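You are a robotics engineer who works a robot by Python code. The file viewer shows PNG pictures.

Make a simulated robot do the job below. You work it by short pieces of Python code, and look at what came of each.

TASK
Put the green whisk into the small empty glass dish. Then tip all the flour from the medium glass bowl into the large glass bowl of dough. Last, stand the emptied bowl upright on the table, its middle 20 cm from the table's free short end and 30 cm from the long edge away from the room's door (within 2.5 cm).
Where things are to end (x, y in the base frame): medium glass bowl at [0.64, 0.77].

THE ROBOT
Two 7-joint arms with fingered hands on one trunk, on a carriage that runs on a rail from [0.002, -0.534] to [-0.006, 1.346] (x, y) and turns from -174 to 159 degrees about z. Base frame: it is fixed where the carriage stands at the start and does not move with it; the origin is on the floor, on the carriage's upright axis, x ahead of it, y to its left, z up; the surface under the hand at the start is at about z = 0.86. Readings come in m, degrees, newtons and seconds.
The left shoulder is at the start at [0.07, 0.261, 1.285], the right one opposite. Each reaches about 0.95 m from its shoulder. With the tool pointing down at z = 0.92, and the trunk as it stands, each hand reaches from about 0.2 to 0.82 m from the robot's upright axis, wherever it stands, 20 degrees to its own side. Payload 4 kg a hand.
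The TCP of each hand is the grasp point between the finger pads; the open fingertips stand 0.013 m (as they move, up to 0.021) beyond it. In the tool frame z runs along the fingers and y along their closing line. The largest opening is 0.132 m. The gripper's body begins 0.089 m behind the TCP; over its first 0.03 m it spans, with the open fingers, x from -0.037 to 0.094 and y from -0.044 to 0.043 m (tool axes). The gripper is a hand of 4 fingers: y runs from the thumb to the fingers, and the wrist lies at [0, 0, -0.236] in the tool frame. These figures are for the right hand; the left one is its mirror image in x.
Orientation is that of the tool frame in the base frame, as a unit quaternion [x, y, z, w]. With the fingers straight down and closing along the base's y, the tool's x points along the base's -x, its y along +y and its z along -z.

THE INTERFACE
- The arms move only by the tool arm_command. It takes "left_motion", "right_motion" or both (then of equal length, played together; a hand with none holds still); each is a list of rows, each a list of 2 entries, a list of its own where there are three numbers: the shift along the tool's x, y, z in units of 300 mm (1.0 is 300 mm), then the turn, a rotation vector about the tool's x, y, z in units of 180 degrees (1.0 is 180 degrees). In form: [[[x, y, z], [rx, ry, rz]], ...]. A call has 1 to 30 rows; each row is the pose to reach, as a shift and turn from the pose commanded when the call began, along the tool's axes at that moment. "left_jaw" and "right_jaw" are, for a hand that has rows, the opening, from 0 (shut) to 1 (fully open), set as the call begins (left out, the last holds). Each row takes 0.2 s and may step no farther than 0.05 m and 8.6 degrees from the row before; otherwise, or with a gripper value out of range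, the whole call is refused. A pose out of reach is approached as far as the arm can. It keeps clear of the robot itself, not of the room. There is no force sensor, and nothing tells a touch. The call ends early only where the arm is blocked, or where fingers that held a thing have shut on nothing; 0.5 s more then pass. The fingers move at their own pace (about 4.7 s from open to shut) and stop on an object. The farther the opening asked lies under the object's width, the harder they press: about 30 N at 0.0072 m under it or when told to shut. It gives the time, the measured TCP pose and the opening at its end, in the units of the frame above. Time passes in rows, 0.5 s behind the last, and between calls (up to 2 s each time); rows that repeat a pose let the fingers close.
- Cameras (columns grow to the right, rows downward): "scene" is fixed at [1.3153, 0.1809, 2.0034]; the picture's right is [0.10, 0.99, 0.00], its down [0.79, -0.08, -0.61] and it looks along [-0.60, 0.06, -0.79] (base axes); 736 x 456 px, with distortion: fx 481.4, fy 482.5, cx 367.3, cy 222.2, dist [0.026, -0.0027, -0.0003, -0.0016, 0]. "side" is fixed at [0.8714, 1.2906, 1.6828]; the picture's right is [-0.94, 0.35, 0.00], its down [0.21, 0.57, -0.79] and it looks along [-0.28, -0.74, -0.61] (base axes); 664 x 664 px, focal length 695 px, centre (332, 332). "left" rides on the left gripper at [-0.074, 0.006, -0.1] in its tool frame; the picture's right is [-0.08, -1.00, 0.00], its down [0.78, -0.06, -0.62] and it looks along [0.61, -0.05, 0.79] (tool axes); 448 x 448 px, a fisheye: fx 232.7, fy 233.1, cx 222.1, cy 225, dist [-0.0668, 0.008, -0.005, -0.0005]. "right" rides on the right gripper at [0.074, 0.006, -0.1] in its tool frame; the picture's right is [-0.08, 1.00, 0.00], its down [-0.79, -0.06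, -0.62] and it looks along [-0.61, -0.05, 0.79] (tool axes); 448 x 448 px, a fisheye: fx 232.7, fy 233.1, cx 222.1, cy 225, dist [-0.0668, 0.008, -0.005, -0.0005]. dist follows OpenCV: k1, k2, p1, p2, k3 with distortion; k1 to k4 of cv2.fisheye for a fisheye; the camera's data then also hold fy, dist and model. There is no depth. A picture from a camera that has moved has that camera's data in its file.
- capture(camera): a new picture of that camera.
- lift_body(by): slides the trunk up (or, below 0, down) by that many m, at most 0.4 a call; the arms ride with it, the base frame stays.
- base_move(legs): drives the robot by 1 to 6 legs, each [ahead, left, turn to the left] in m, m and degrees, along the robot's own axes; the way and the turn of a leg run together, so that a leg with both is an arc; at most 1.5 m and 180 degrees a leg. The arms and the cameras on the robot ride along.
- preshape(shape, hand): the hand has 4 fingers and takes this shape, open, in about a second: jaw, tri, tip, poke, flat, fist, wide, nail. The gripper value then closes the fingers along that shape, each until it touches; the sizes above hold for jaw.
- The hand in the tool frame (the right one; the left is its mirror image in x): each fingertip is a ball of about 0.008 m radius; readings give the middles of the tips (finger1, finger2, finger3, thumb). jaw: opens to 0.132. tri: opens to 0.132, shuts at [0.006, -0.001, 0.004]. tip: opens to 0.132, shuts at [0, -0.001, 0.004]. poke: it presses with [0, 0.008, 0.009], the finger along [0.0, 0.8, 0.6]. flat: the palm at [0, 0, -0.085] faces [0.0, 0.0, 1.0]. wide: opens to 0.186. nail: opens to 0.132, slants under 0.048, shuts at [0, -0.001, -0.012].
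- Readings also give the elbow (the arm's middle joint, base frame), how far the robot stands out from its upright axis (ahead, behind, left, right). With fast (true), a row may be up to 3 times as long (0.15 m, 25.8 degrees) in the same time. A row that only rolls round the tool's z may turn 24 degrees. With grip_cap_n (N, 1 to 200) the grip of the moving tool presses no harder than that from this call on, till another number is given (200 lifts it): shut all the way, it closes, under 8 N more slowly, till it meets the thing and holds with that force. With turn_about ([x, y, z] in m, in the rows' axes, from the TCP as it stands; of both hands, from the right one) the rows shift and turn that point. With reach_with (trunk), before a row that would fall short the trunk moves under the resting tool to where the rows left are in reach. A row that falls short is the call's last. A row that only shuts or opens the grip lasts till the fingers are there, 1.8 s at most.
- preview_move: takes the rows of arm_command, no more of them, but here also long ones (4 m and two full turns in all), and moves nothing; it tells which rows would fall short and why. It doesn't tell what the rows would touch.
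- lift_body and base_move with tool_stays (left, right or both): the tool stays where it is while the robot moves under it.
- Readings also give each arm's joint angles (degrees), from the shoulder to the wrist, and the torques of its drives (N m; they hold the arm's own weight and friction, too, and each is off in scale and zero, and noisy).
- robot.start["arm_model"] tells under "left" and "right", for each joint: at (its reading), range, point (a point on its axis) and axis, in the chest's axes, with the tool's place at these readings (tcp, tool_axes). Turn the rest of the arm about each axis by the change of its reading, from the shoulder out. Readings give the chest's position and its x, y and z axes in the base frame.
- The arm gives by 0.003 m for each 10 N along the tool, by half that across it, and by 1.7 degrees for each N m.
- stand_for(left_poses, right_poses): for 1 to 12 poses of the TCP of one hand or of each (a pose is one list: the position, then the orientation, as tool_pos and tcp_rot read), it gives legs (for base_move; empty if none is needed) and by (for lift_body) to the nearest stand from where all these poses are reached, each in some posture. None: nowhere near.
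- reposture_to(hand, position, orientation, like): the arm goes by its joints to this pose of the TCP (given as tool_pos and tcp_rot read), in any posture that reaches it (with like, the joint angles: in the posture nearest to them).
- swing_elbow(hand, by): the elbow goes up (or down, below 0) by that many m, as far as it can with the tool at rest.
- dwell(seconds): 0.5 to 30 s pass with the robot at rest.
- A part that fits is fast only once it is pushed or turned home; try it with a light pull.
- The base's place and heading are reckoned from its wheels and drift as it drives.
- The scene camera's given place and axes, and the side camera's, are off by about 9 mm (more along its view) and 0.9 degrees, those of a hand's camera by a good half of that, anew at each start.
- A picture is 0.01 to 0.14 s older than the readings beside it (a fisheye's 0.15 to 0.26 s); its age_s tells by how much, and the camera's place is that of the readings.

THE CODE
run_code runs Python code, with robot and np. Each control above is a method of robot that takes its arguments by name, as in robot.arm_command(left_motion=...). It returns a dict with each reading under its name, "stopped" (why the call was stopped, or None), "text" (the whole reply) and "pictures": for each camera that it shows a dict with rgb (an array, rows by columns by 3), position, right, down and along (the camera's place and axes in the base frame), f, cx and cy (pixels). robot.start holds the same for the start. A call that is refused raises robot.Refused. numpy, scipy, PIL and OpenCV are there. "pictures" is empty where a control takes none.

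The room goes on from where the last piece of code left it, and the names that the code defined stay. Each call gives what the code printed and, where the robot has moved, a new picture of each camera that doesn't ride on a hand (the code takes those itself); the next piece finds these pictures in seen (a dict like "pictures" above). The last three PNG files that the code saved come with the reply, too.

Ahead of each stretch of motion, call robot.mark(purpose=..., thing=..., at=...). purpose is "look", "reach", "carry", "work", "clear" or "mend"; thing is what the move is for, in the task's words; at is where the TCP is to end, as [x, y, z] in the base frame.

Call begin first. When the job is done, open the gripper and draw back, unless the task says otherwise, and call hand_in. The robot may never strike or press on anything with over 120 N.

Request:
begin()

```text
The code runs in /workdir/runs/start0.
time_s: 0.0
left_tool_pos: [0.3148, 0.4786, 1.3285]
left_tcp_rot: [-0.001, 1.0, -0.001, 0.0]
left_grip_width: 0.132
left_shape: jaw
left_fingertips: [[-0.0227, 0.0741, 0.0053], [0.0, 0.0736, 0.0055], [0.0229, 0.0741, 0.0048], [0.0, -0.0762, 0.0046]]
left_joint angles: [26.8, 124.0, -7.3, 106.6, -53.8, 101.3, -80.1]
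left_joint torques: [4.05, 12.78, 5.71, -3.74, 0.8, -0.01, 0.1]
left_elbow: [0.0055, 0.57, 1.481]
right_tool_pos: [0.5733, 0.0712, 1.3324]
right_tcp_rot: [0.0, 1.0, 0.0, 0.0]
right_grip_width: 0.1318
right_shape: jaw
right_fingertips: [[0.0229, 0.0733, 0.0043], [0.0003, 0.0742, 0.0051], [-0.0232, 0.0739, 0.0054], [0.0007, -0.0751, 0.0035]]
right_joint angles: [110.2, -5.7, -68.8, 64.5, 101.4, -115.2, -13.5]
right_joint torques: [22.13, 6.62, 7.56, -2.74, -0.33, -0.18, -0.24]
right_elbow: [0.4088, -0.1919, 1.4229]
trunk travel left (down, up): [-0.762, 0.178]
robot x, y, heading: [-0.0036, 0.0009, 0.1]
stands out: [0.616, 0.218, 1.557, 0.745]
chest position: [0.0005, 0.0003, 1.2847]
chest axes: [[1.0, 0.0, 0.0], [0.0, 1.0, 0.0], [0.0, 0.0, 1.0]]
at 0 s; pictures: scene, side
```

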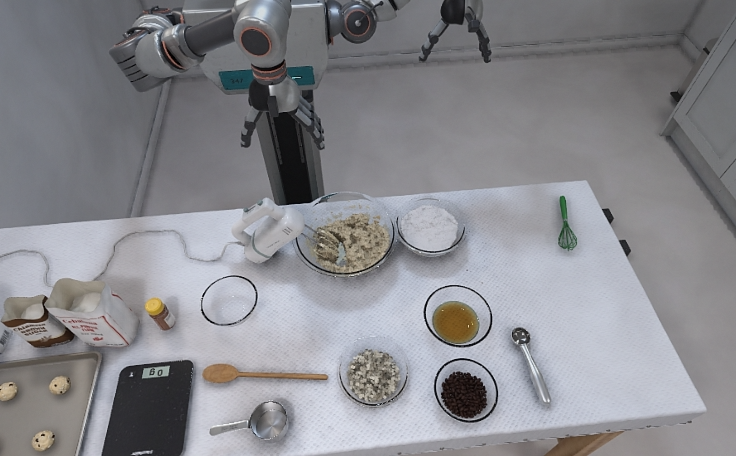

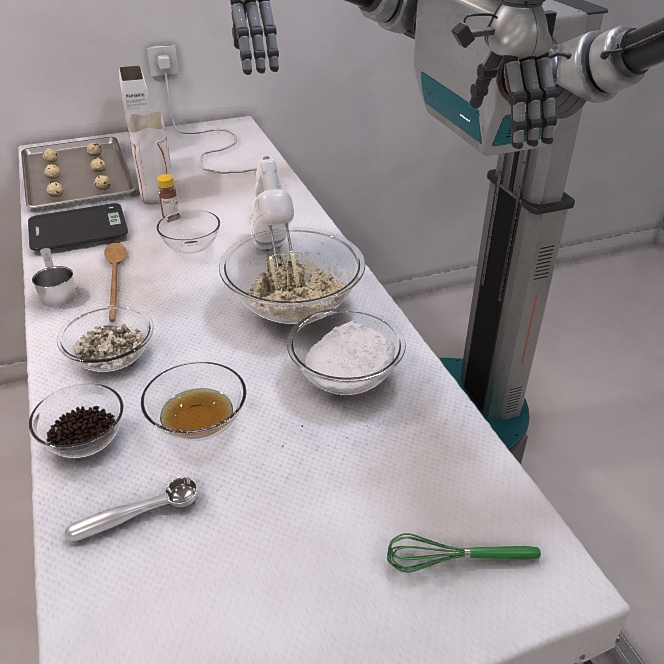

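```python
import json, cv2
from PIL import Image
s=robot.start
for k,v in s.items():
    if k=='pictures':
        for c,p in v.items():
            print(c,{a:(b if a!='rgb' else b.shape) for a,b in p.items()})
    else: print(k,v)
print([m for m in dir(robot) if not m.startswith('_')])
```

```text
stopped None
text time_s: 0.0
left_tool_pos: [0.3148, 0.4786, 1.3285]
left_tcp_rot: [-0.001, 1.0, -0.001, 0.0]
left_grip_width: 0.132
left_shape: jaw
left_fingertips: [[-0.0227, 0.0741, 0.0053], [0.0, 0.0736, 0.0055], [0.0229, 0.0741, 0.0048], [0.0, -0.0762, 0.0046]]
left_joint angles: [26.8, 124.0, -7.3, 106.6, -53.8, 101.3, -80.1]
left_joint torques: [4.05, 12.78, 5.71, -3.74, 0.8, -0.01, 0.1]
left_elbow: [0.0055, 0.57, 1.481]
right_tool_pos: [0.5733, 0.0712, 1.3324]
right_tcp_rot: [0.0, 1.0, 0.0, 0.0]
right_grip_width: 0.1318
right_shape: jaw
right_fingertips: [[0.0229, 0.0733, 0.0043], [0.0003, 0.0742, 0.0051], [-0.0232, 0.0739, 0.0054], [0.0007, -0.0751, 0.0035]]
right_joint angles: [110.2, -5.7, -68.8, 64.5, 101.4, -115.2, -13.5]
right_joint torques: [22.13, 6.62, 7.56, -2.74, -0.33, -0.18, -0.24]
right_elbow: [0.4088, -0.1919, 1.4229]
trunk travel left (down, up): [-0.762, 0.178]
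robot x, y, heading: [-0.0036, 0.0009, 0.1]
stands out: [0.616, 0.218, 1.557, 0.745]
chest position: [0.0005, 0.0003, 1.2847]
chest axes: [[1.0, 0.0, 0.0], [0.0, 1.0, 0.0], [0.0, 0.0, 1.0]]
time_s 0.0
left_tool_pos [0.3148, 0.4786, 1.3285]
left_tcp_rot [-0.001, 1.0, -0.001, 0.0]
left_grip_width 0.132
left_shape jaw
left_fingertips [[-0.0227, 0.0741, 0.0053], [0.0, 0.0736, 0.0055], [0.0229, 0.0741, 0.0048], [0.0, -0.0762, 0.0046]]
left_joint angles [26.8, 124.0, -7.3, 106.6, -53.8, 101.3, -80.1]
left_joint torques [4.05, 12.78, 5.71, -3.74, 0.8, -0.01, 0.1]
left_elbow [0.0055, 0.57, 1.481]
right_tool_pos [0.5733, 0.0712, 1.3324]
right_tcp_rot [0.0, 1.0, 0.0, 0.0]
right_grip_width 0.1318
right_shape jaw
right_fingertips [[0.0229, 0.0733, 0.0043], [0.0003, 0.0742, 0.0051], [-0.0232, 0.0739, 0.0054], [0.0007, -0.0751, 0.0035]]
right_joint angles [110.2, -5.7, -68.8, 64.5, 101.4, -115.2, -13.5]
right_joint torques [22.13, 6.62, 7.56, -2.74, -0.33, -0.18, -0.24]
right_elbow [0.4088, -0.1919, 1.4229]
trunk travel left (down, up) [-0.762, 0.178]
robot x, y, heading [-0.0036, 0.0009, 0.1]
stands out [0.616, 0.218, 1.557, 0.745]
chest position [0.0005, 0.0003, 1.2847]
chest axes [[1.0, 0.0, 0.0], [0.0, 1.0, 0.0], [0.0, 0.0, 1.0]]
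scene {'position': array([1.3153, 0.1809, 2.0034]), 'right': array([0.103 , 0.9947, 0.    ]), 'down': array([ 0.7903, -0.0818, -0.6073]), 'along': array([-0.604 ,  0.0626, -0.7945]), 'f': 481.4, 'cx': 367.3, 'cy': 222.2, 'fy': 482.5, 'dist': array([ 0.026 , -0.0027, -0.0003, -0.0016,  0.    ]), 'model': 'radial', 'age_s': 0.035, 'rgb': (456, 736, 3)}
right {'position': array([0.5007, 0.0766, 1.432 ]), 'right': array([0.0784, 0.9969, 0.    ]), 'down': array([ 0.7853, -0.0618,  0.616 ]), 'along': array([ 0.6141, -0.0483, -0.7877]), 'f': 232.7, 'cx': 222.1, 'cy': 225.0, 'fy': 233.1, 'dist': array([-0.0668,  0.008 , -0.005 , -0.0005]), 'model': 'fisheye', 'age_s': 0.178, 'rgb': (448, 448, 3)}
left {'position': array([0.3878, 0.4829, 1.4281]), 'right': array([ 0.0775, -0.997 , -0.0028]), 'down': array([-0.7847, -0.0627,  0.6167]), 'along': array([-0.6149, -0.0456, -0.7872]), 'f': 232.7, 'cx': 222.1, 'cy': 225.0, 'fy': 233.1, 'dist': array([-0.0668,  0.008 , -0.005 , -0.0005]), 'model': 'fisheye', 'age_s': 0.184, 'rgb': (448, 448, 3)}
side {'position': array([0.8714, 1.2906, 1.6828]), 'right': array([-0.937 ,  0.3493,  0.    ]), 'down': array([ 0.2134,  0.5725, -0.7917]), 'along': array([-0.2765, -0.7418, -0.611 ]), 'f': 694.6, 'cx': 332.0, 'cy': 332.0, 'age_s': 0.034, 'rgb': (664, 664, 3)}
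arm_model {'left': {'at': [26.76, 124.03, -7.26, 106.61, -53.76, 101.27, -80.07], 'range': [[-66.0, 170.0], [-23.0, 147.0], [-147.0, 147.0], [2.0, 144.0], [-164.0, 164.0], [-115.0, 115.0], [-172.0, 172.0]], 'point': [[0.07, 0.1879, 0.0], [0.07, 0.261, 0.0], [0.0418, 0.3536, 0.0559], [0.0054, 0.572, 0.1973], [0.1083, 0.5796, 0.2361], [0.3142, 0.4779, 0.28], [0.3142, 0.4779, 0.225]], 'axis': [[0.0, -1.0, 0.0], [0.8929, 0.0, 0.4502], [0.2519, -0.8287, -0.4997], [0.2572, 0.5551, -0.791], [-0.966, 0.1691, -0.1955], [0.1724, 0.985, 0.0001], [-0.0001, -0.0001, 1.0]], 'slides': [False, False, False, False, False, False, False], 'tcp': [0.3142, 0.4779, 0.0437], 'tool_axes': [[-1.0, -0.0001, -0.0001], [-0.0001, 1.0, 0.0001], [0.0001, 0.0001, -1.0]]}, 'right': {'at': [110.24, -5.68, -68.79, 64.53, 101.4, -115.17, -13.47], 'range': [[-66.0, 170.0], [-23.0, 147.0], [-147.0, 147.0], [2.0, 144.0], [-164.0, 164.0], [-115.0, 115.0], [-172.0, 172.0]], 'point': [[0.07, -0.188, 0.0], [0.07, -0.2611, 0.0], [0.1744, -0.25, 0.0385], [0.4112, -0.1951, 0.1379], [0.4628, -0.1118, 0.1885], [0.573, 0.0709, 0.2841], [0.573, 0.0709, 0.2291]], 'axis': [[0.0, -1.0, 0.0], [0.3459, 0.0, -0.9383], [0.9337, 0.0989, 0.3442], [-0.2889, -0.3601, 0.8871], [0.2104, 0.88, 0.4258], [0.9726, -0.2324, -0.0003], [-0.0002, 0.0006, -1.0]], 'slides': [False, False, False, False, False, False, False], 'tcp': [0.573, 0.071, 0.0478], 'tool_axes': [[-1.0, -0.0005, 0.0002], [-0.0005, 1.0, 0.0006], [-0.0002, 0.0006, -1.0]]}}
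['Refused', 'start']
at 0 s; pictures: none, as the robot has not moved
```

```python
from scipy.spatial.transform import Rotation as Rot
from scipy.optimize import least_squares
P0=s['pictures']
def Kmat(c): return np.array([[c['f'],0,c['cx']],[0,c.get('fy',c['f']),c['cy']],[0,0,1.]])
def Rc(c): return np.array([c['right'],c['down'],c['along']],float)
def proj(c,X):
    X=np.atleast_2d(np.array(X,float)); Y=(X-c['position'])@Rc(c).T
    if c.get('model')=='fisheye':
        r=np.hypot(Y[:,0],Y[:,1]); th=np.arctan2(r,Y[:,2]); k=c['dist']
        td=th*(1+k[0]*th**2+k[1]*th**4+k[2]*th**6+k[3]*th**8)
        sc=td/np.maximum(r,1e-12)
        return np.c_[c['f']*Y[:,0]*sc+c['cx'],c['fy']*Y[:,1]*sc+c['cy']]
    d=np.array(c.get('dist',np.zeros(5)),float)
    u,_=cv2.projectPoints(Y.reshape(-1,1,3),np.zeros(3),np.zeros(3),Kmat(c),d)
    return u.reshape(-1,2)
def ray(c,uv):
    uv=np.atleast_2d(np.array(uv,float))
    if c.get('model')=='fisheye':
        x=(uv[:,0]-c['cx'])/c['f']; y=(uv[:,1]-c['cy'])/c['fy']; td=np.hypot(x,y); th=td.copy(); k=c['dist']
        for _ in range(30):
            f=th*(1+k[0]*th**2+k[1]*th**4+k[2]*th**6+k[3]*th**8)-td
            df=1+3*k[0]*th**2+5*k[1]*th**4+7*k[2]*th**6+9*k[3]*th**8
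            th-=f/df
        sc=np.sin(th)/np.maximum(td,1e-12)
        v=np.c_[x*sc,y*sc,np.cos(th)]
    else:
        d=np.array(c.get('dist',np.zeros(5)),float)
        n=cv2.undistortPoints(uv.reshape(-1,1,2),Kmat(c),d).reshape(-1,2)
        v=np.c_[n,np.ones(len(n))]
    v=v@Rc(c); return v/np.linalg.norm(v,axis=1)[:,None]
def onz(c,uv,z):
    v=ray(c,uv); t=(z-c['position'][2])/v[:,2]; return c['position']+v*t[:,None]
def tri(obs):
    A=np.zeros((3,3));b=np.zeros(3)
    for c,uv in obs:
        v=ray(c,uv)[0]; M=np.eye(3)-np.outer(v,v); A+=M; b+=M@c['position']
    X=np.linalg.solve(A,b)
    return X,[np.round(proj(c,X)[0]-np.array(uv),1) for c,uv in obs]
def crop(c,box,sc,name,grid=10,pts=None,curves=None):
    img=c['rgb'] if isinstance(c,dict) else c
    x0,y0,x1,y1=box
    im=cv2.resize(np.ascontiguousarray(img[y0:y1,x0:x1]),None,fx=sc,fy=sc,interpolation=cv2.INTER_CUBIC)
    T=lambda p:(int(round((p[0]-x0+.5)*sc-.5)),int(round((p[1]-y0+.5)*sc-.5)))
    if grid:
        for x in range((x0//grid+1)*grid,x1,grid):
            X=T((x,0))[0]; cv2.line(im,(X,0),(X,6),(255,0,0),1)
            if (x//grid)%2==0: cv2.putText(im,str(x),(X-12,18),0,.38,(255,0,0),1)
        for y in range((y0//grid+1)*grid,y1,grid):
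            Y=T((0,y))[1]; cv2.line(im,(0,Y),(6,Y),(255,0,0),1)
            if (y//grid)%2==0: cv2.putText(im,str(y),(8,Y+4),0,.38,(255,0,0),1)
    if pts is not None:
        for p in pts: cv2.circle(im,T(p),2,(255,0,255),-1)
    if curves is not None:
        for cu in curves:
            for p in cu: cv2.circle(im,T(p),1,(255,0,0),-1)
    Image.fromarray(im).save(name)
crop(P0['scene'],(190,170,480,340),4,'a.png')
crop(P0['side'],(140,140,420,410),4,'b.png')
Image.fromarray(cv2.resize(np.hstack([P0['left']['rgb'],P0['right']['rgb']]),None,fx=1.7,fy=1.7,interpolation=cv2.INTER_CUBIC)).save('c.png')
```

```text
at 0 s; pictures: a.png, b.png, c.png
```

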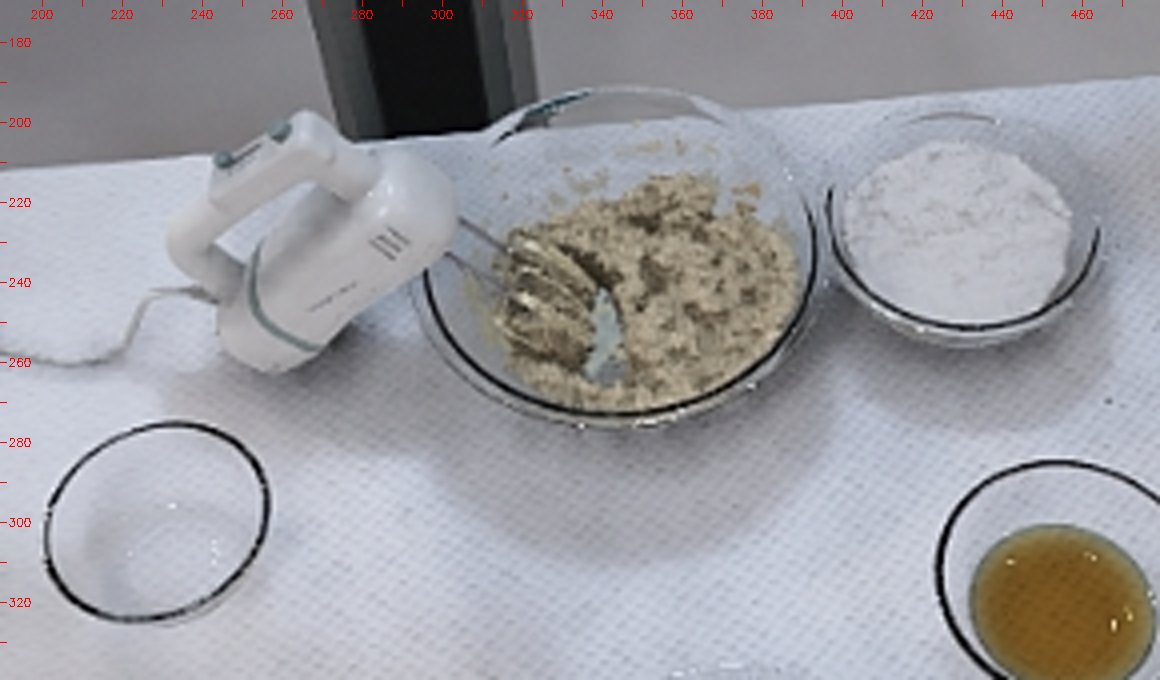

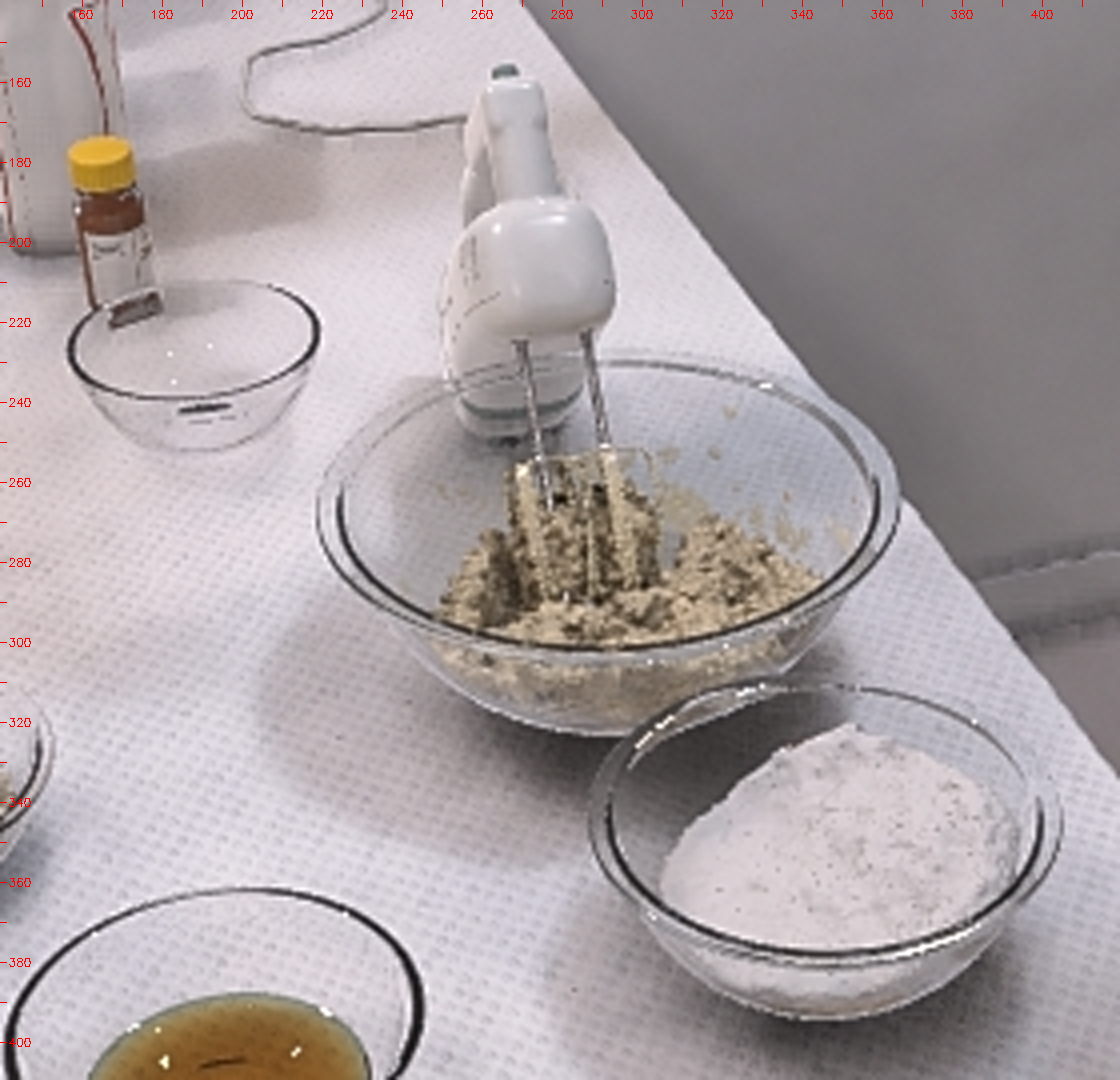

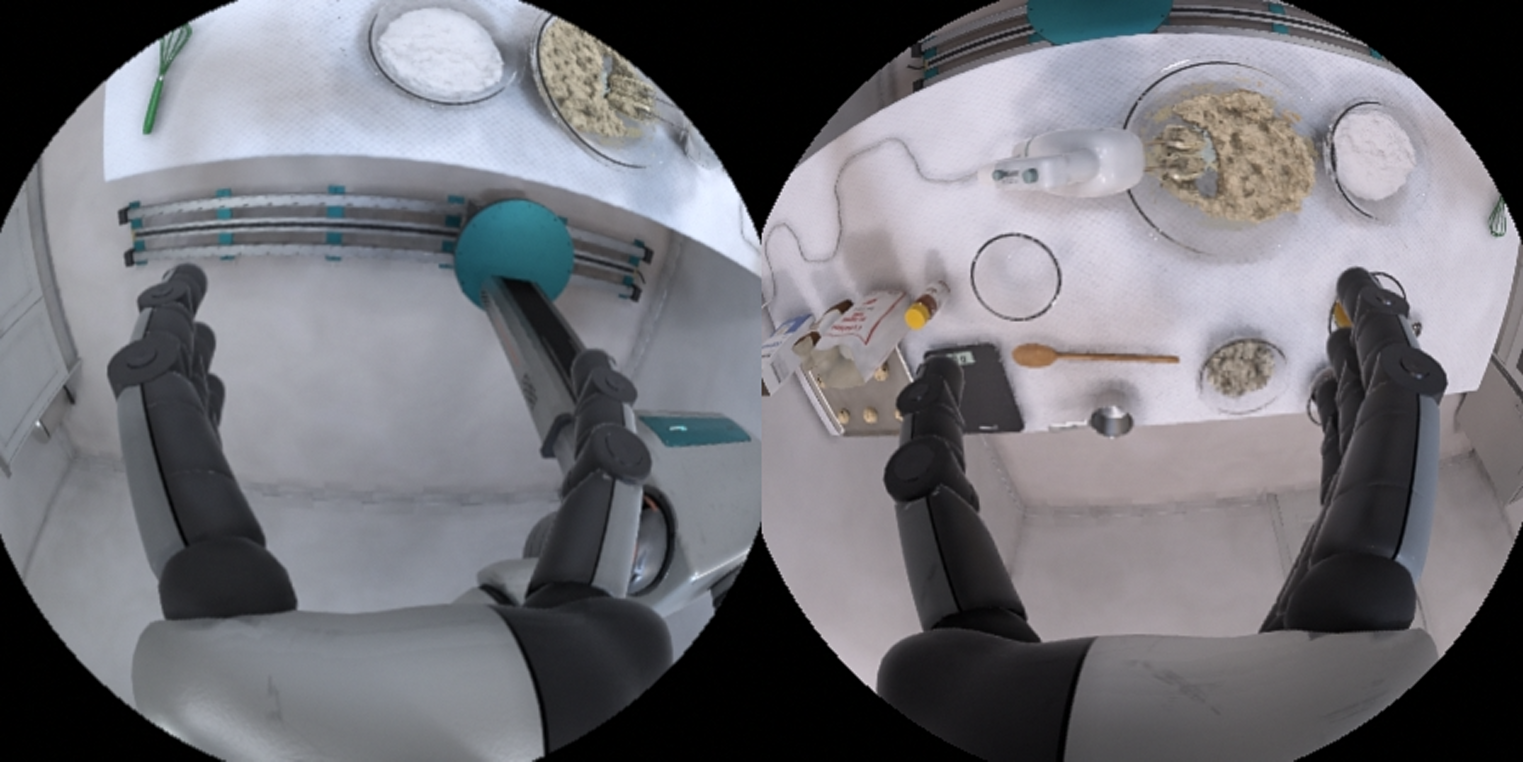

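```python
crop(P0['scene'],(480,160,736,456),4,'a.png')
crop(P0['side'],(360,480,664,664),4,'b.png')
crop(P0['scene'],(0,250,340,456),4,'c.png')
```

```text
at 0 s; pictures: a.png, b.png, c.png
```

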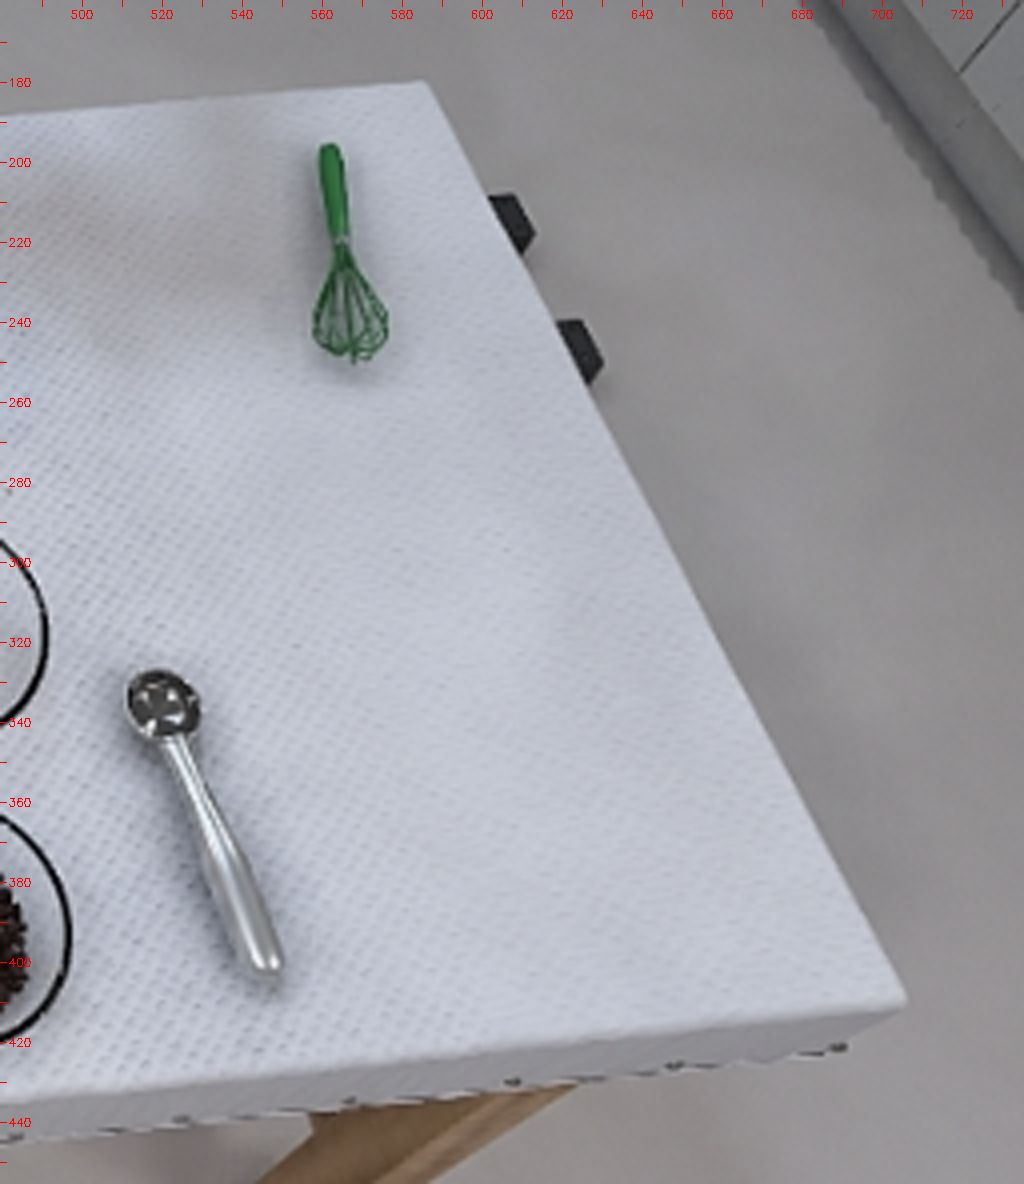

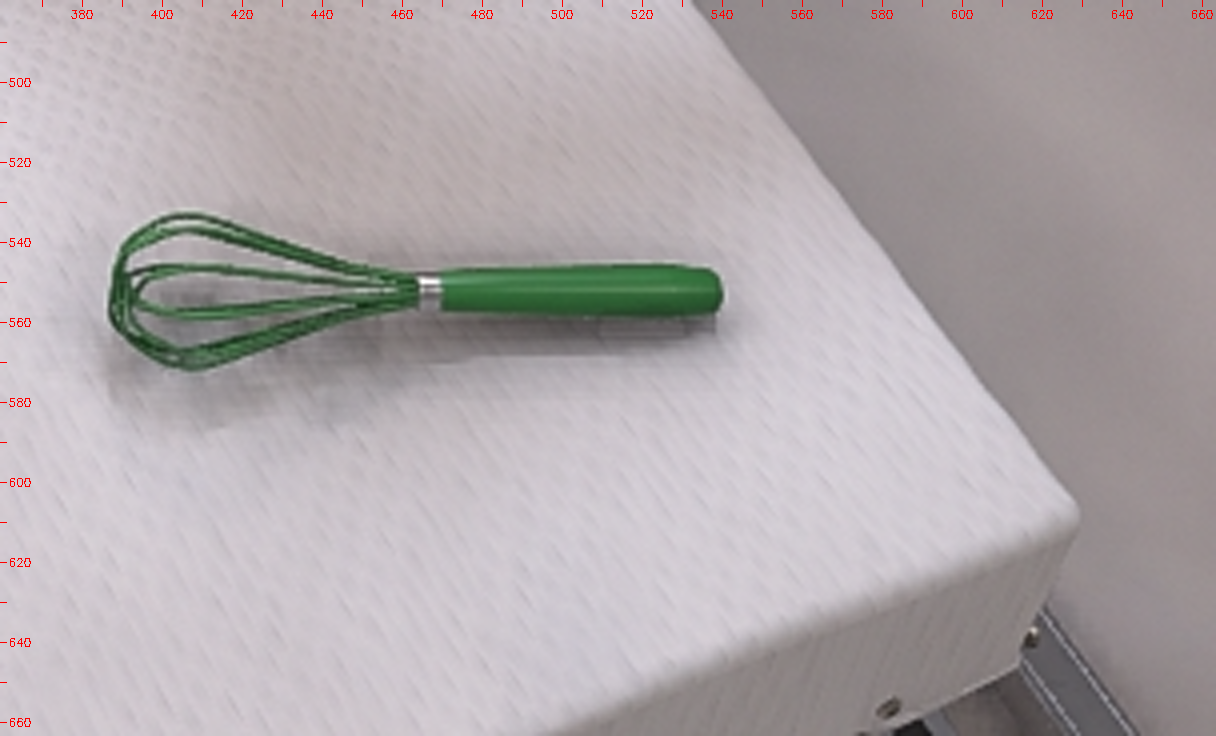

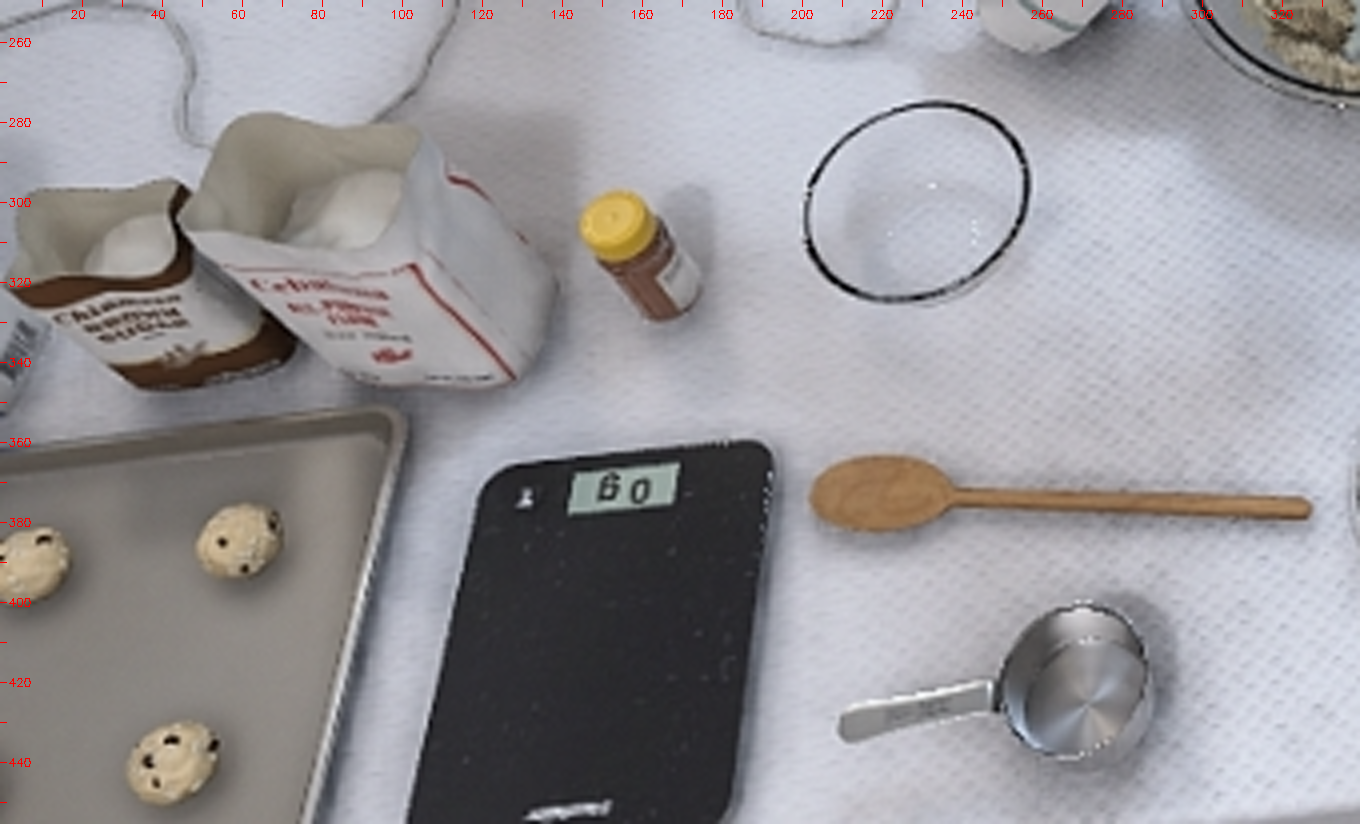

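```python
crop(P0['side'],(0,100,280,360),4,'a.png')
crop(P0['right'],(0,0,448,280),3.3,'b.png')
crop(P0['left'],(30,0,448,140),3.5,'c.png')
```

```text
at 0 s; pictures: a.png, b.png, c.png
```

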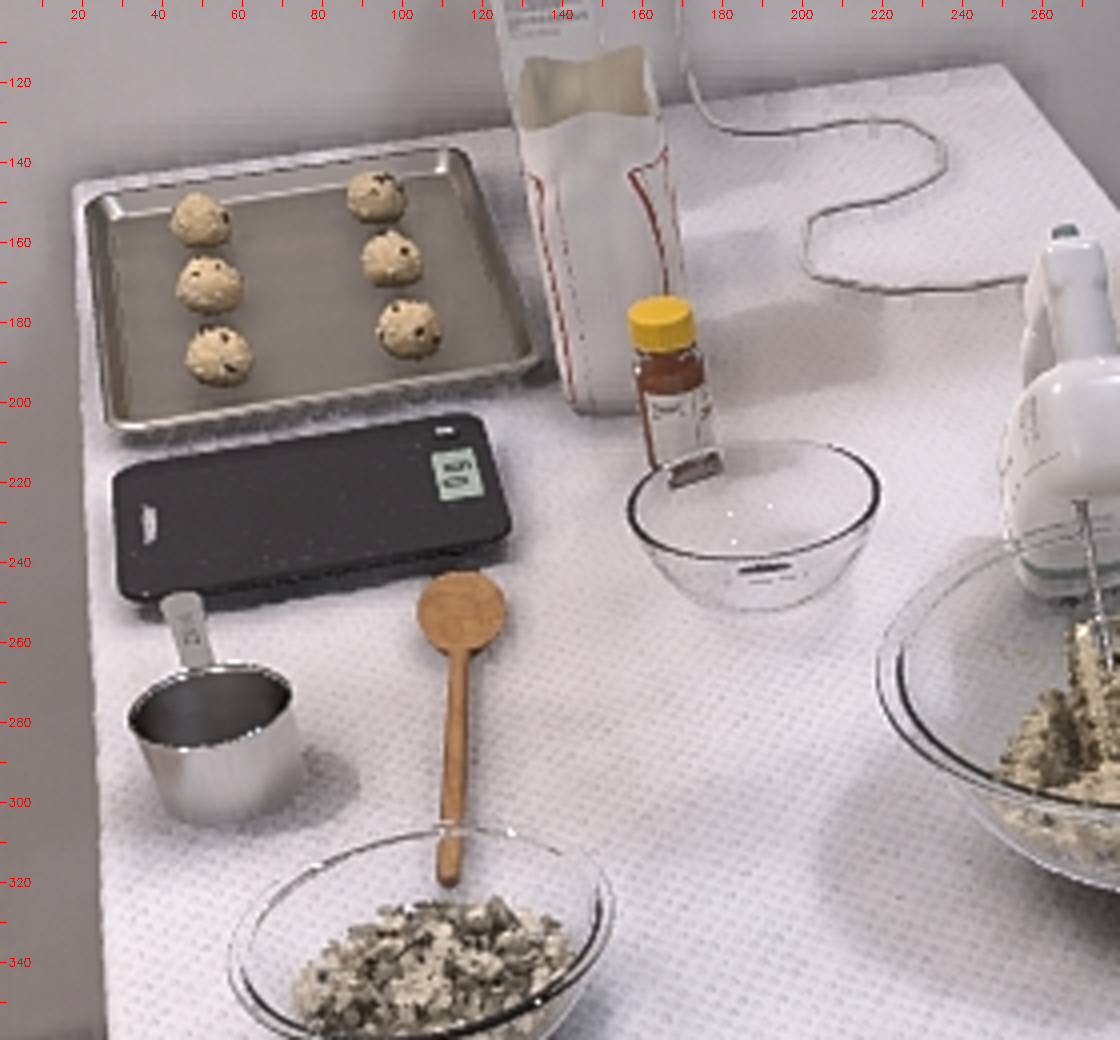

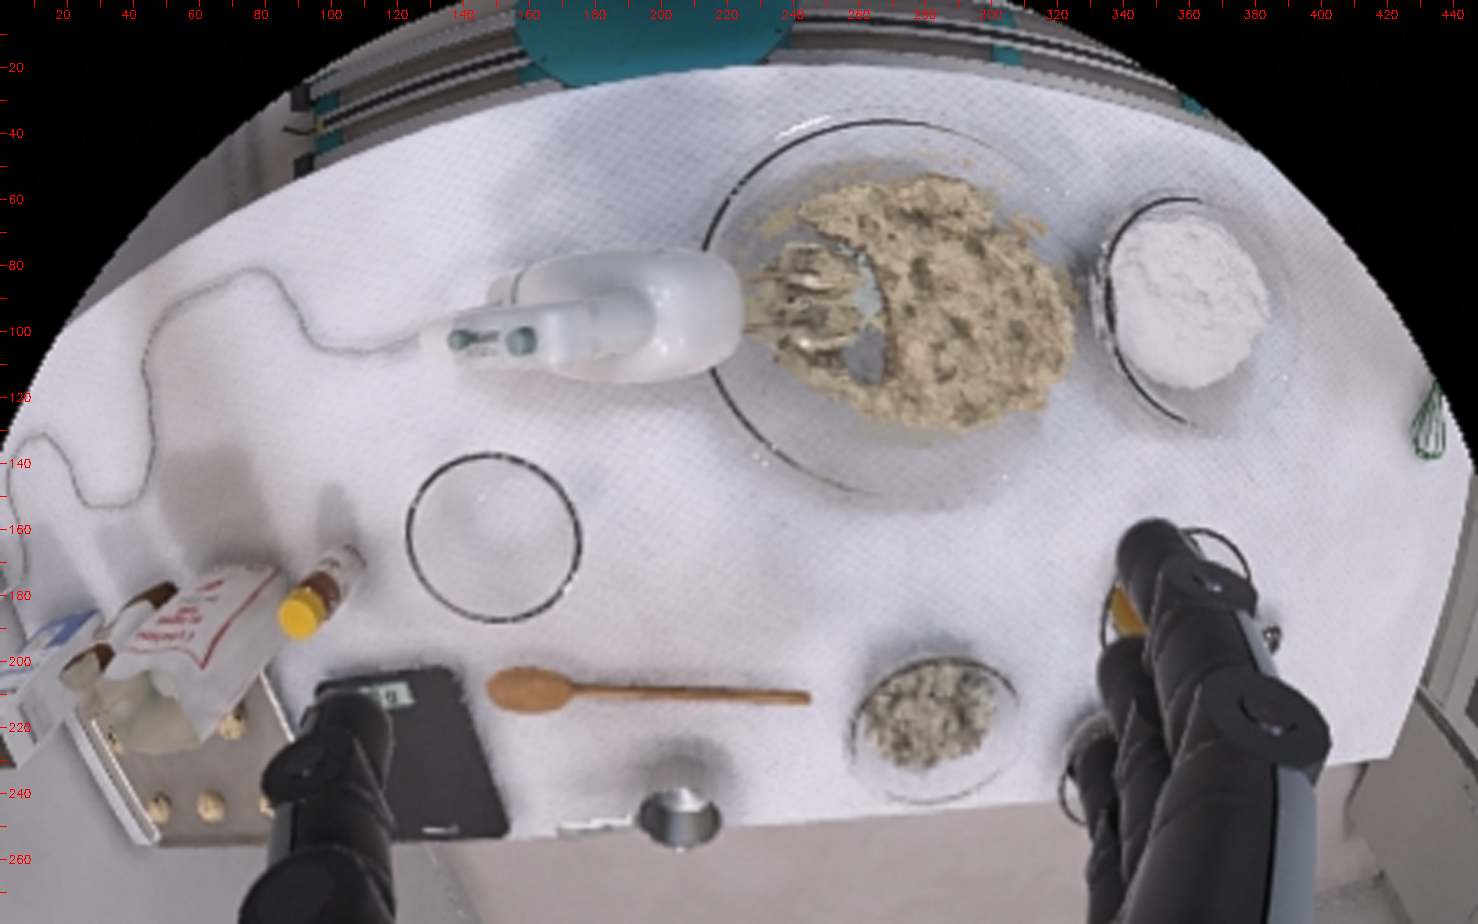

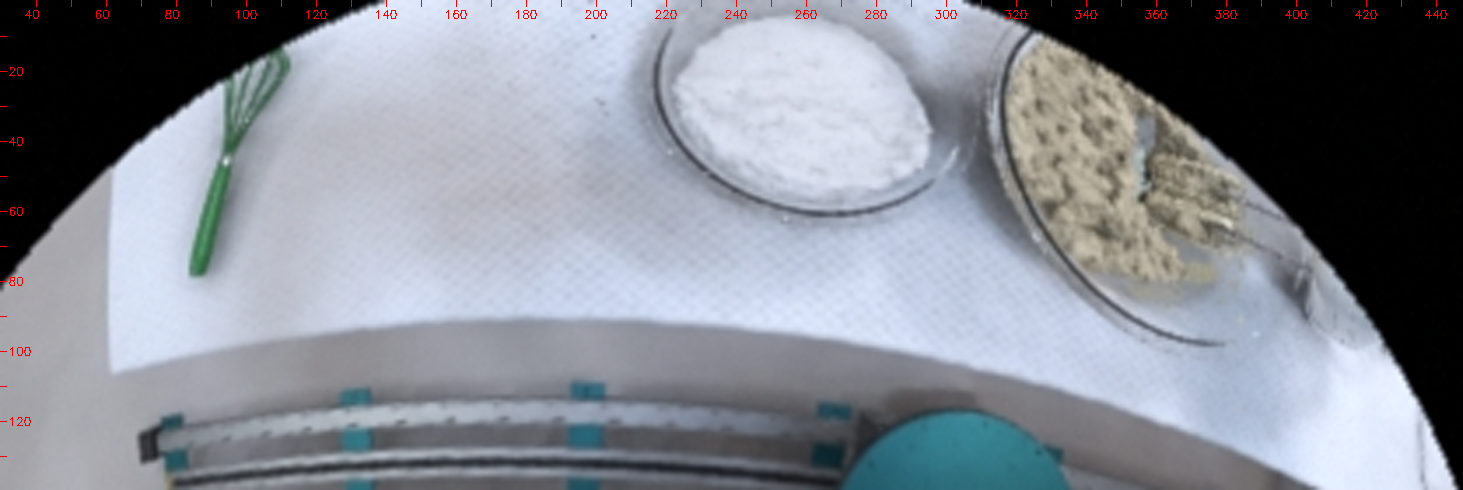

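```python
def tipsW(r,h):
    R=Rot.from_quat(r[h+'_tcp_rot']); return np.array(r[h+'_tool_pos'])+R.apply(np.array(r[h+'_fingertips']))
T=np.vstack([tipsW(s,'left'),tipsW(s,'right')])
print(proj(P0['scene'],T).round(1)); print(proj(P0['side'],T).round(1))
crop(P0['scene'],(220,20,510,165),5,'a.png',pts=proj(P0['scene'],T))
crop(P0['side'],(220,20,580,165),4,'b.png',pts=proj(P0['side'],T))
crop(P0['side'],(20,340,340,560),4,'c.png')
```

```text
[[479.8  58.5]
 [477.3  53.1]
 [475.3  47.3]
 [416.1  56.6]
 [311.6 129.3]
 [312.5 137.1]
 [312.7 145.2]
 [238.  141.5]]
[[516.3 141. ]
 [530.8 138.6]
 [545.8 135.9]
 [474.1 101. ]
 [272.2  65.2]
 [259.2  67.4]
 [245.4  69. ]
 [237.   42.6]]
at 0 s; pictures: a.png, b.png, c.png
```

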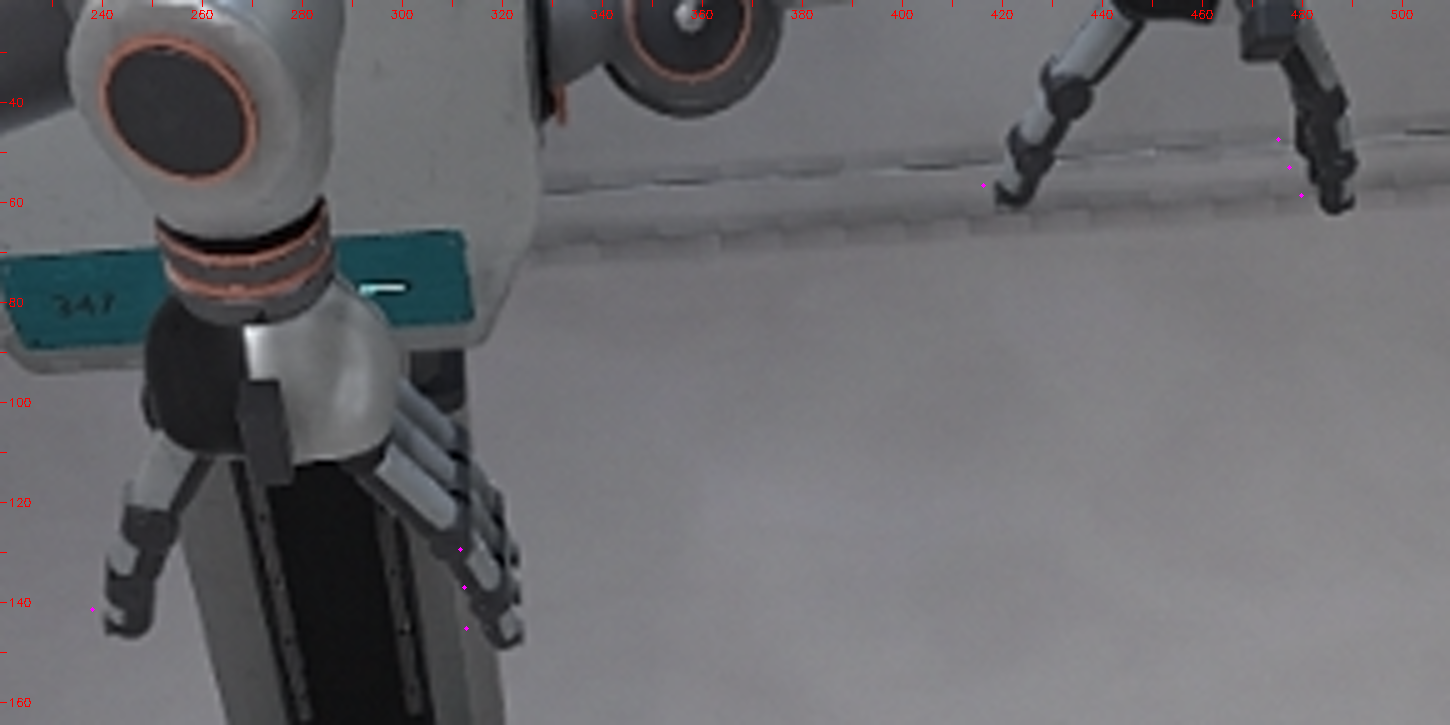

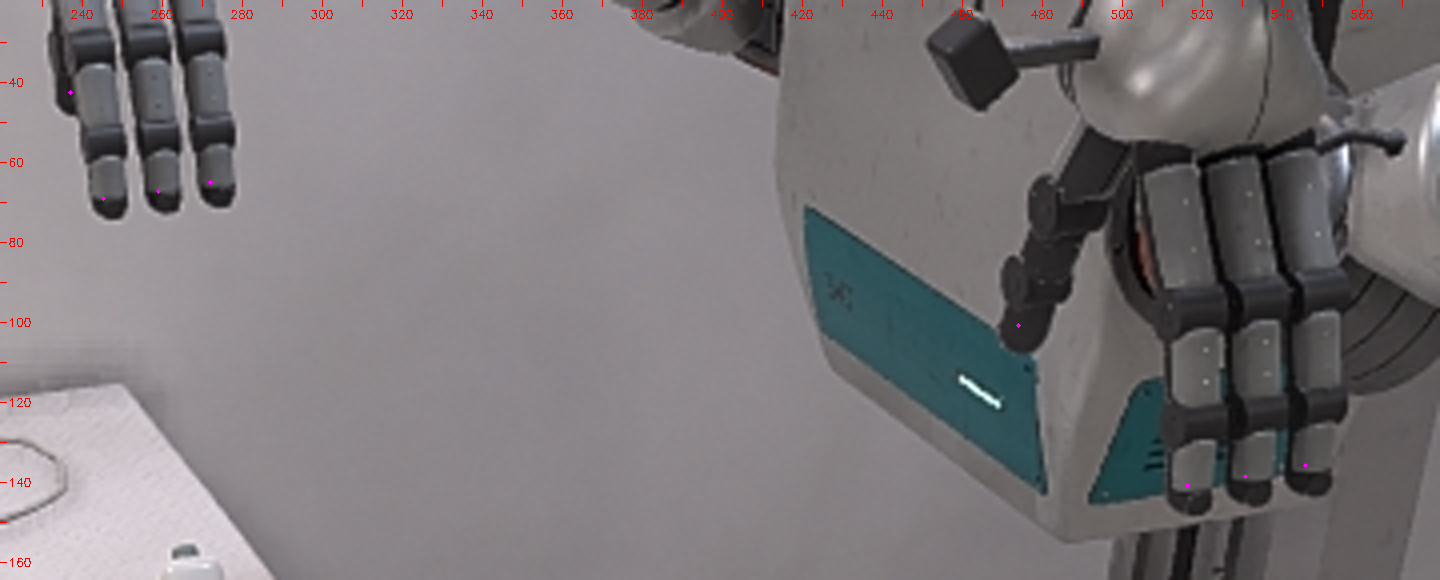

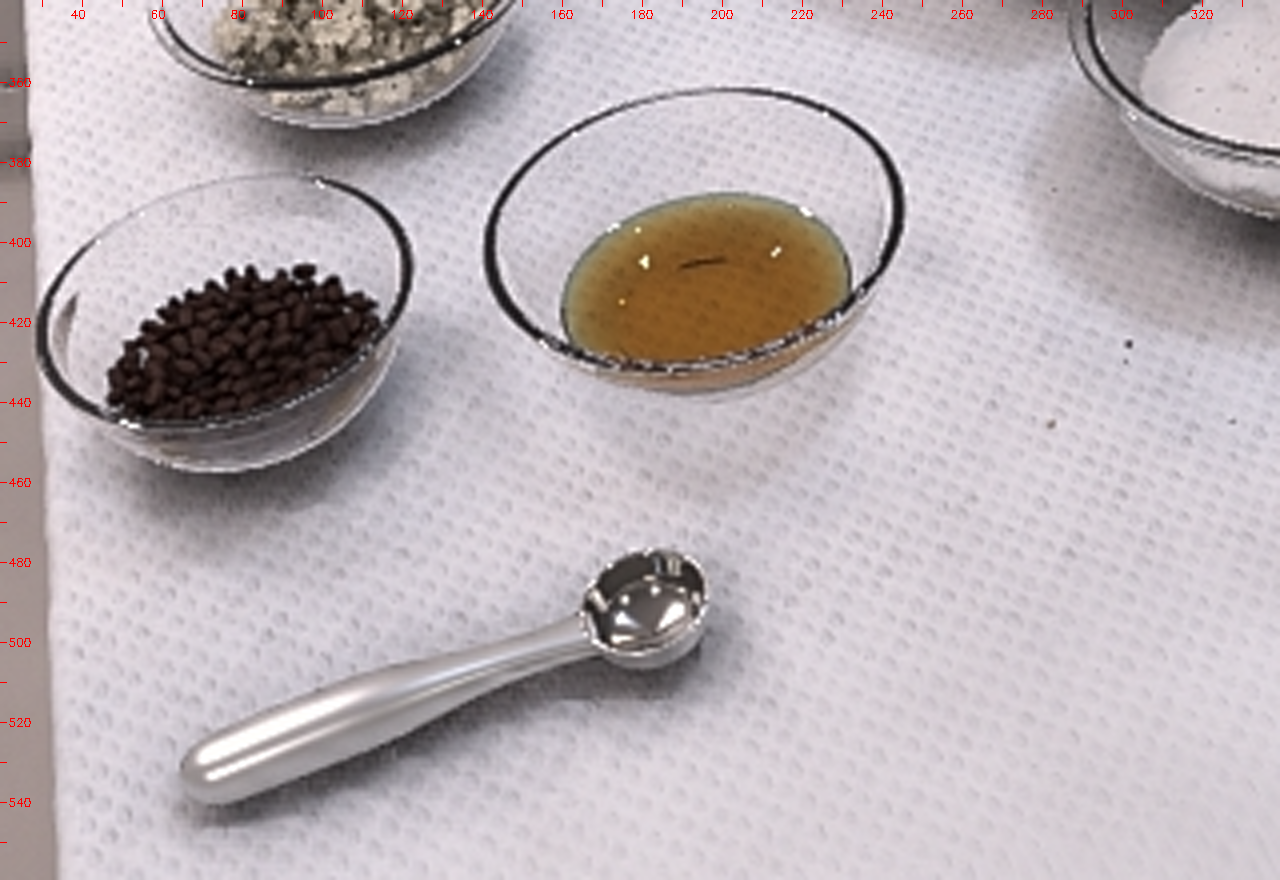

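```python
views={'scene':('scene',P0['scene']),'side':('side',P0['side']),'L0':('left',P0['left']),'R0':('right',P0['right'])}
OBS={
'hend':{'scene':(561.9,195.6),'side':(540.4,552.6),'L0':(86.2,78.2)},
'ferr':{'scene':(564.9,219.9),'side':(467.1,552.6),'L0':(94.5,45.4)},
'c1':{'scene':(586.1,179.9),'side':(629.6,606.6),'L0':(61.4,106.5)},
'c2':{'scene':(706.4,408.9),'R0':(420.9,229)},
'crumb':{'scene':(466.6,269.9),'side':(301.9,425.6),'L0':(199.4,9.9)},
'spend':{'scene':(327.6,376.9),'side':(111.6,320.0),'R0':(245.4,211.5)},
'sphead':{'scene':(220.1,372.9),'side':(114.9,252.4),'R0':(160.3,208.7)},
'cap':{'scene':(153.1,303.6),'side':(164.6,177.4),'R0':(90,186.6)},
'disp':{'scene':(155.4,371.6),'side':(113.9,218.1)},
'logo':{'scene':(141.6,452.4),'side':(36.9,230.6),'R0':(133.3,251.5)},
'cup':{'scene':(268.1,419.6),'side':(52.1,275.9),'R0':(205.7,247.5)},
'ck1':{'scene':(59.4,384.6),'side':(101.9,181.6)},
'ck2':{'scene':(42.9,440.1),'side':(54.4,188.4)},
'btn':{'scene':(259.6,201.9),'side':(265.9,156.9),'R0':(157.5,102.7)},
'scoop':{'scene':(520.4,335.6),'side':(181.0,489.8)},
}
KNOWN=[('scene',T[7],(245.4,143.0)),('scene',T[6],(320.2,145.4)),('scene',T[3],(422.6,58.2)),('scene',T[0],(486.6,59.2)),
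('side',T[6],(246.9,70.1)),('side',T[5],(260.4,68.4)),('side',T[4],(273.9,67.1)),('side',T[3],(475.1,102.1)),('side',T[0],(517.1,142.6)),('side',T[1],(532.1,140.4)),('side',T[2],(547.1,138.1))]
CN=['scene','side','left','right']
CORR={n:np.zeros(6) for n in CN}
def fix(c,n,d=None):
    d=CORR[n] if d is None else d
    R=Rc(c); R2=Rot.from_rotvec(d[3:]).as_matrix()@R
    o=dict(c); o['position']=c['position']+d[:3]@R; o['right'],o['down'],o['along']=R2; return o
def BA(tablepts=('c1','c2','crumb')):
    names=list(OBS)
    X0=np.array([tri([(views[v][1],uv) for v,uv in OBS[n].items()])[0] for n in names])
    def res(p,verbose=False):
        d={n:p[6*i:6*i+6] for i,n in enumerate(CN)}; zt=p[24]; X=p[25:].reshape(-1,3)
        cs={v:fix(c,n,d[n]) for v,(n,c) in views.items()}
        r=[]
        for n,x in zip(names,X):
            for v,uv in OBS[n].items():
                e=proj(cs[v],x)[0]-uv; r+=list(e/0.6)
                if verbose and np.abs(e).max()>0.9: print('  ',n,v,e.round(1))
            if n in tablepts: r.append((x[2]-zt)/0.002)
        for v,x,uv in KNOWN:
            e=proj(cs[v],x)[0]-uv; r+=list(e/(0.8 if views[v][0] in('scene','side') else 2.0))
            if verbose and np.abs(e).max()>0.9: print('  known',v,e.round(1))
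        for n in CN:
            k=1 if n in('scene','side') else .55
            r+=list(d[n][:3]/(np.array([.005,.005,.009])*k))+list(d[n][3:]/(np.radians(.55)*k))
        r.append((zt-0.86)/0.005)
        return np.array(r)
    sol=least_squares(res,np.r_[np.zeros(24),0.86,X0.ravel()],loss='soft_l1',f_scale=2)
    res(sol.x,True)
    for i,n in enumerate(CN):
        CORR[n]=sol.x[6*i:6*i+6]; print(n,(CORR[n][:3]*1000).round(1),np.degrees(CORR[n][3:]).round(2))
    print('zt',sol.x[24])
    return dict(zip(names,sol.x[25:].reshape(-1,3)))
PT=BA()
for n,x in PT.items(): print(n,x.round(4))
C={v:fix(c,n) for v,(n,c) in views.items()}
crop(P0['left'],(40,130,420,330),3.5,'a.png',pts=proj(C['L0'],T[:4]))
crop(P0['right'],(40,130,420,330),3.5,'b.png',pts=proj(C['R0'],T[4:]))
```

```text
hend L0 [-0.5  1.3]
   ferr L0 [-0.6  1.5]
   crumb L0 [ 18.5 -13.3]
  known scene [-0.3  1. ]
scene [-6.3  1.7  1.6] [-0.23  0.49 -0.06]
side [ 0.8 -0.9 -0.9] [-0.03  0.11  0.13]
left [  2.3  12.9 -21.7] [ 0.05 -0.26  0.14]
right [ 0.3  1.  -1.4] [ 0.06  0.32 -0.25]
zt 0.8605884317752998
hend [0.4079 0.8583 0.8683]
ferr [0.5062 0.8292 0.878 ]
c1 [0.3415 0.963  0.8604]
c2 [1.0511 0.9673 0.8604]
crumb [0.6337 0.5116 0.861 ]
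spend [0.8969 0.1124 0.8685]
sphead [ 0.8617 -0.1407  0.8722]
cap [ 0.7116 -0.2886  0.9648]
disp [ 0.8456 -0.2901  0.8802]
logo [ 1.0218 -0.2872  0.8821]
cup [ 0.9922 -0.0171  0.9132]
ck1 [ 0.8528 -0.5038  0.8811]
ck2 [ 0.9725 -0.5032  0.8815]
btn [ 0.5307 -0.0201  1.0981]
scoop [0.8474 0.5934 0.8824]
at 0 s; pictures: a.png, b.png
```

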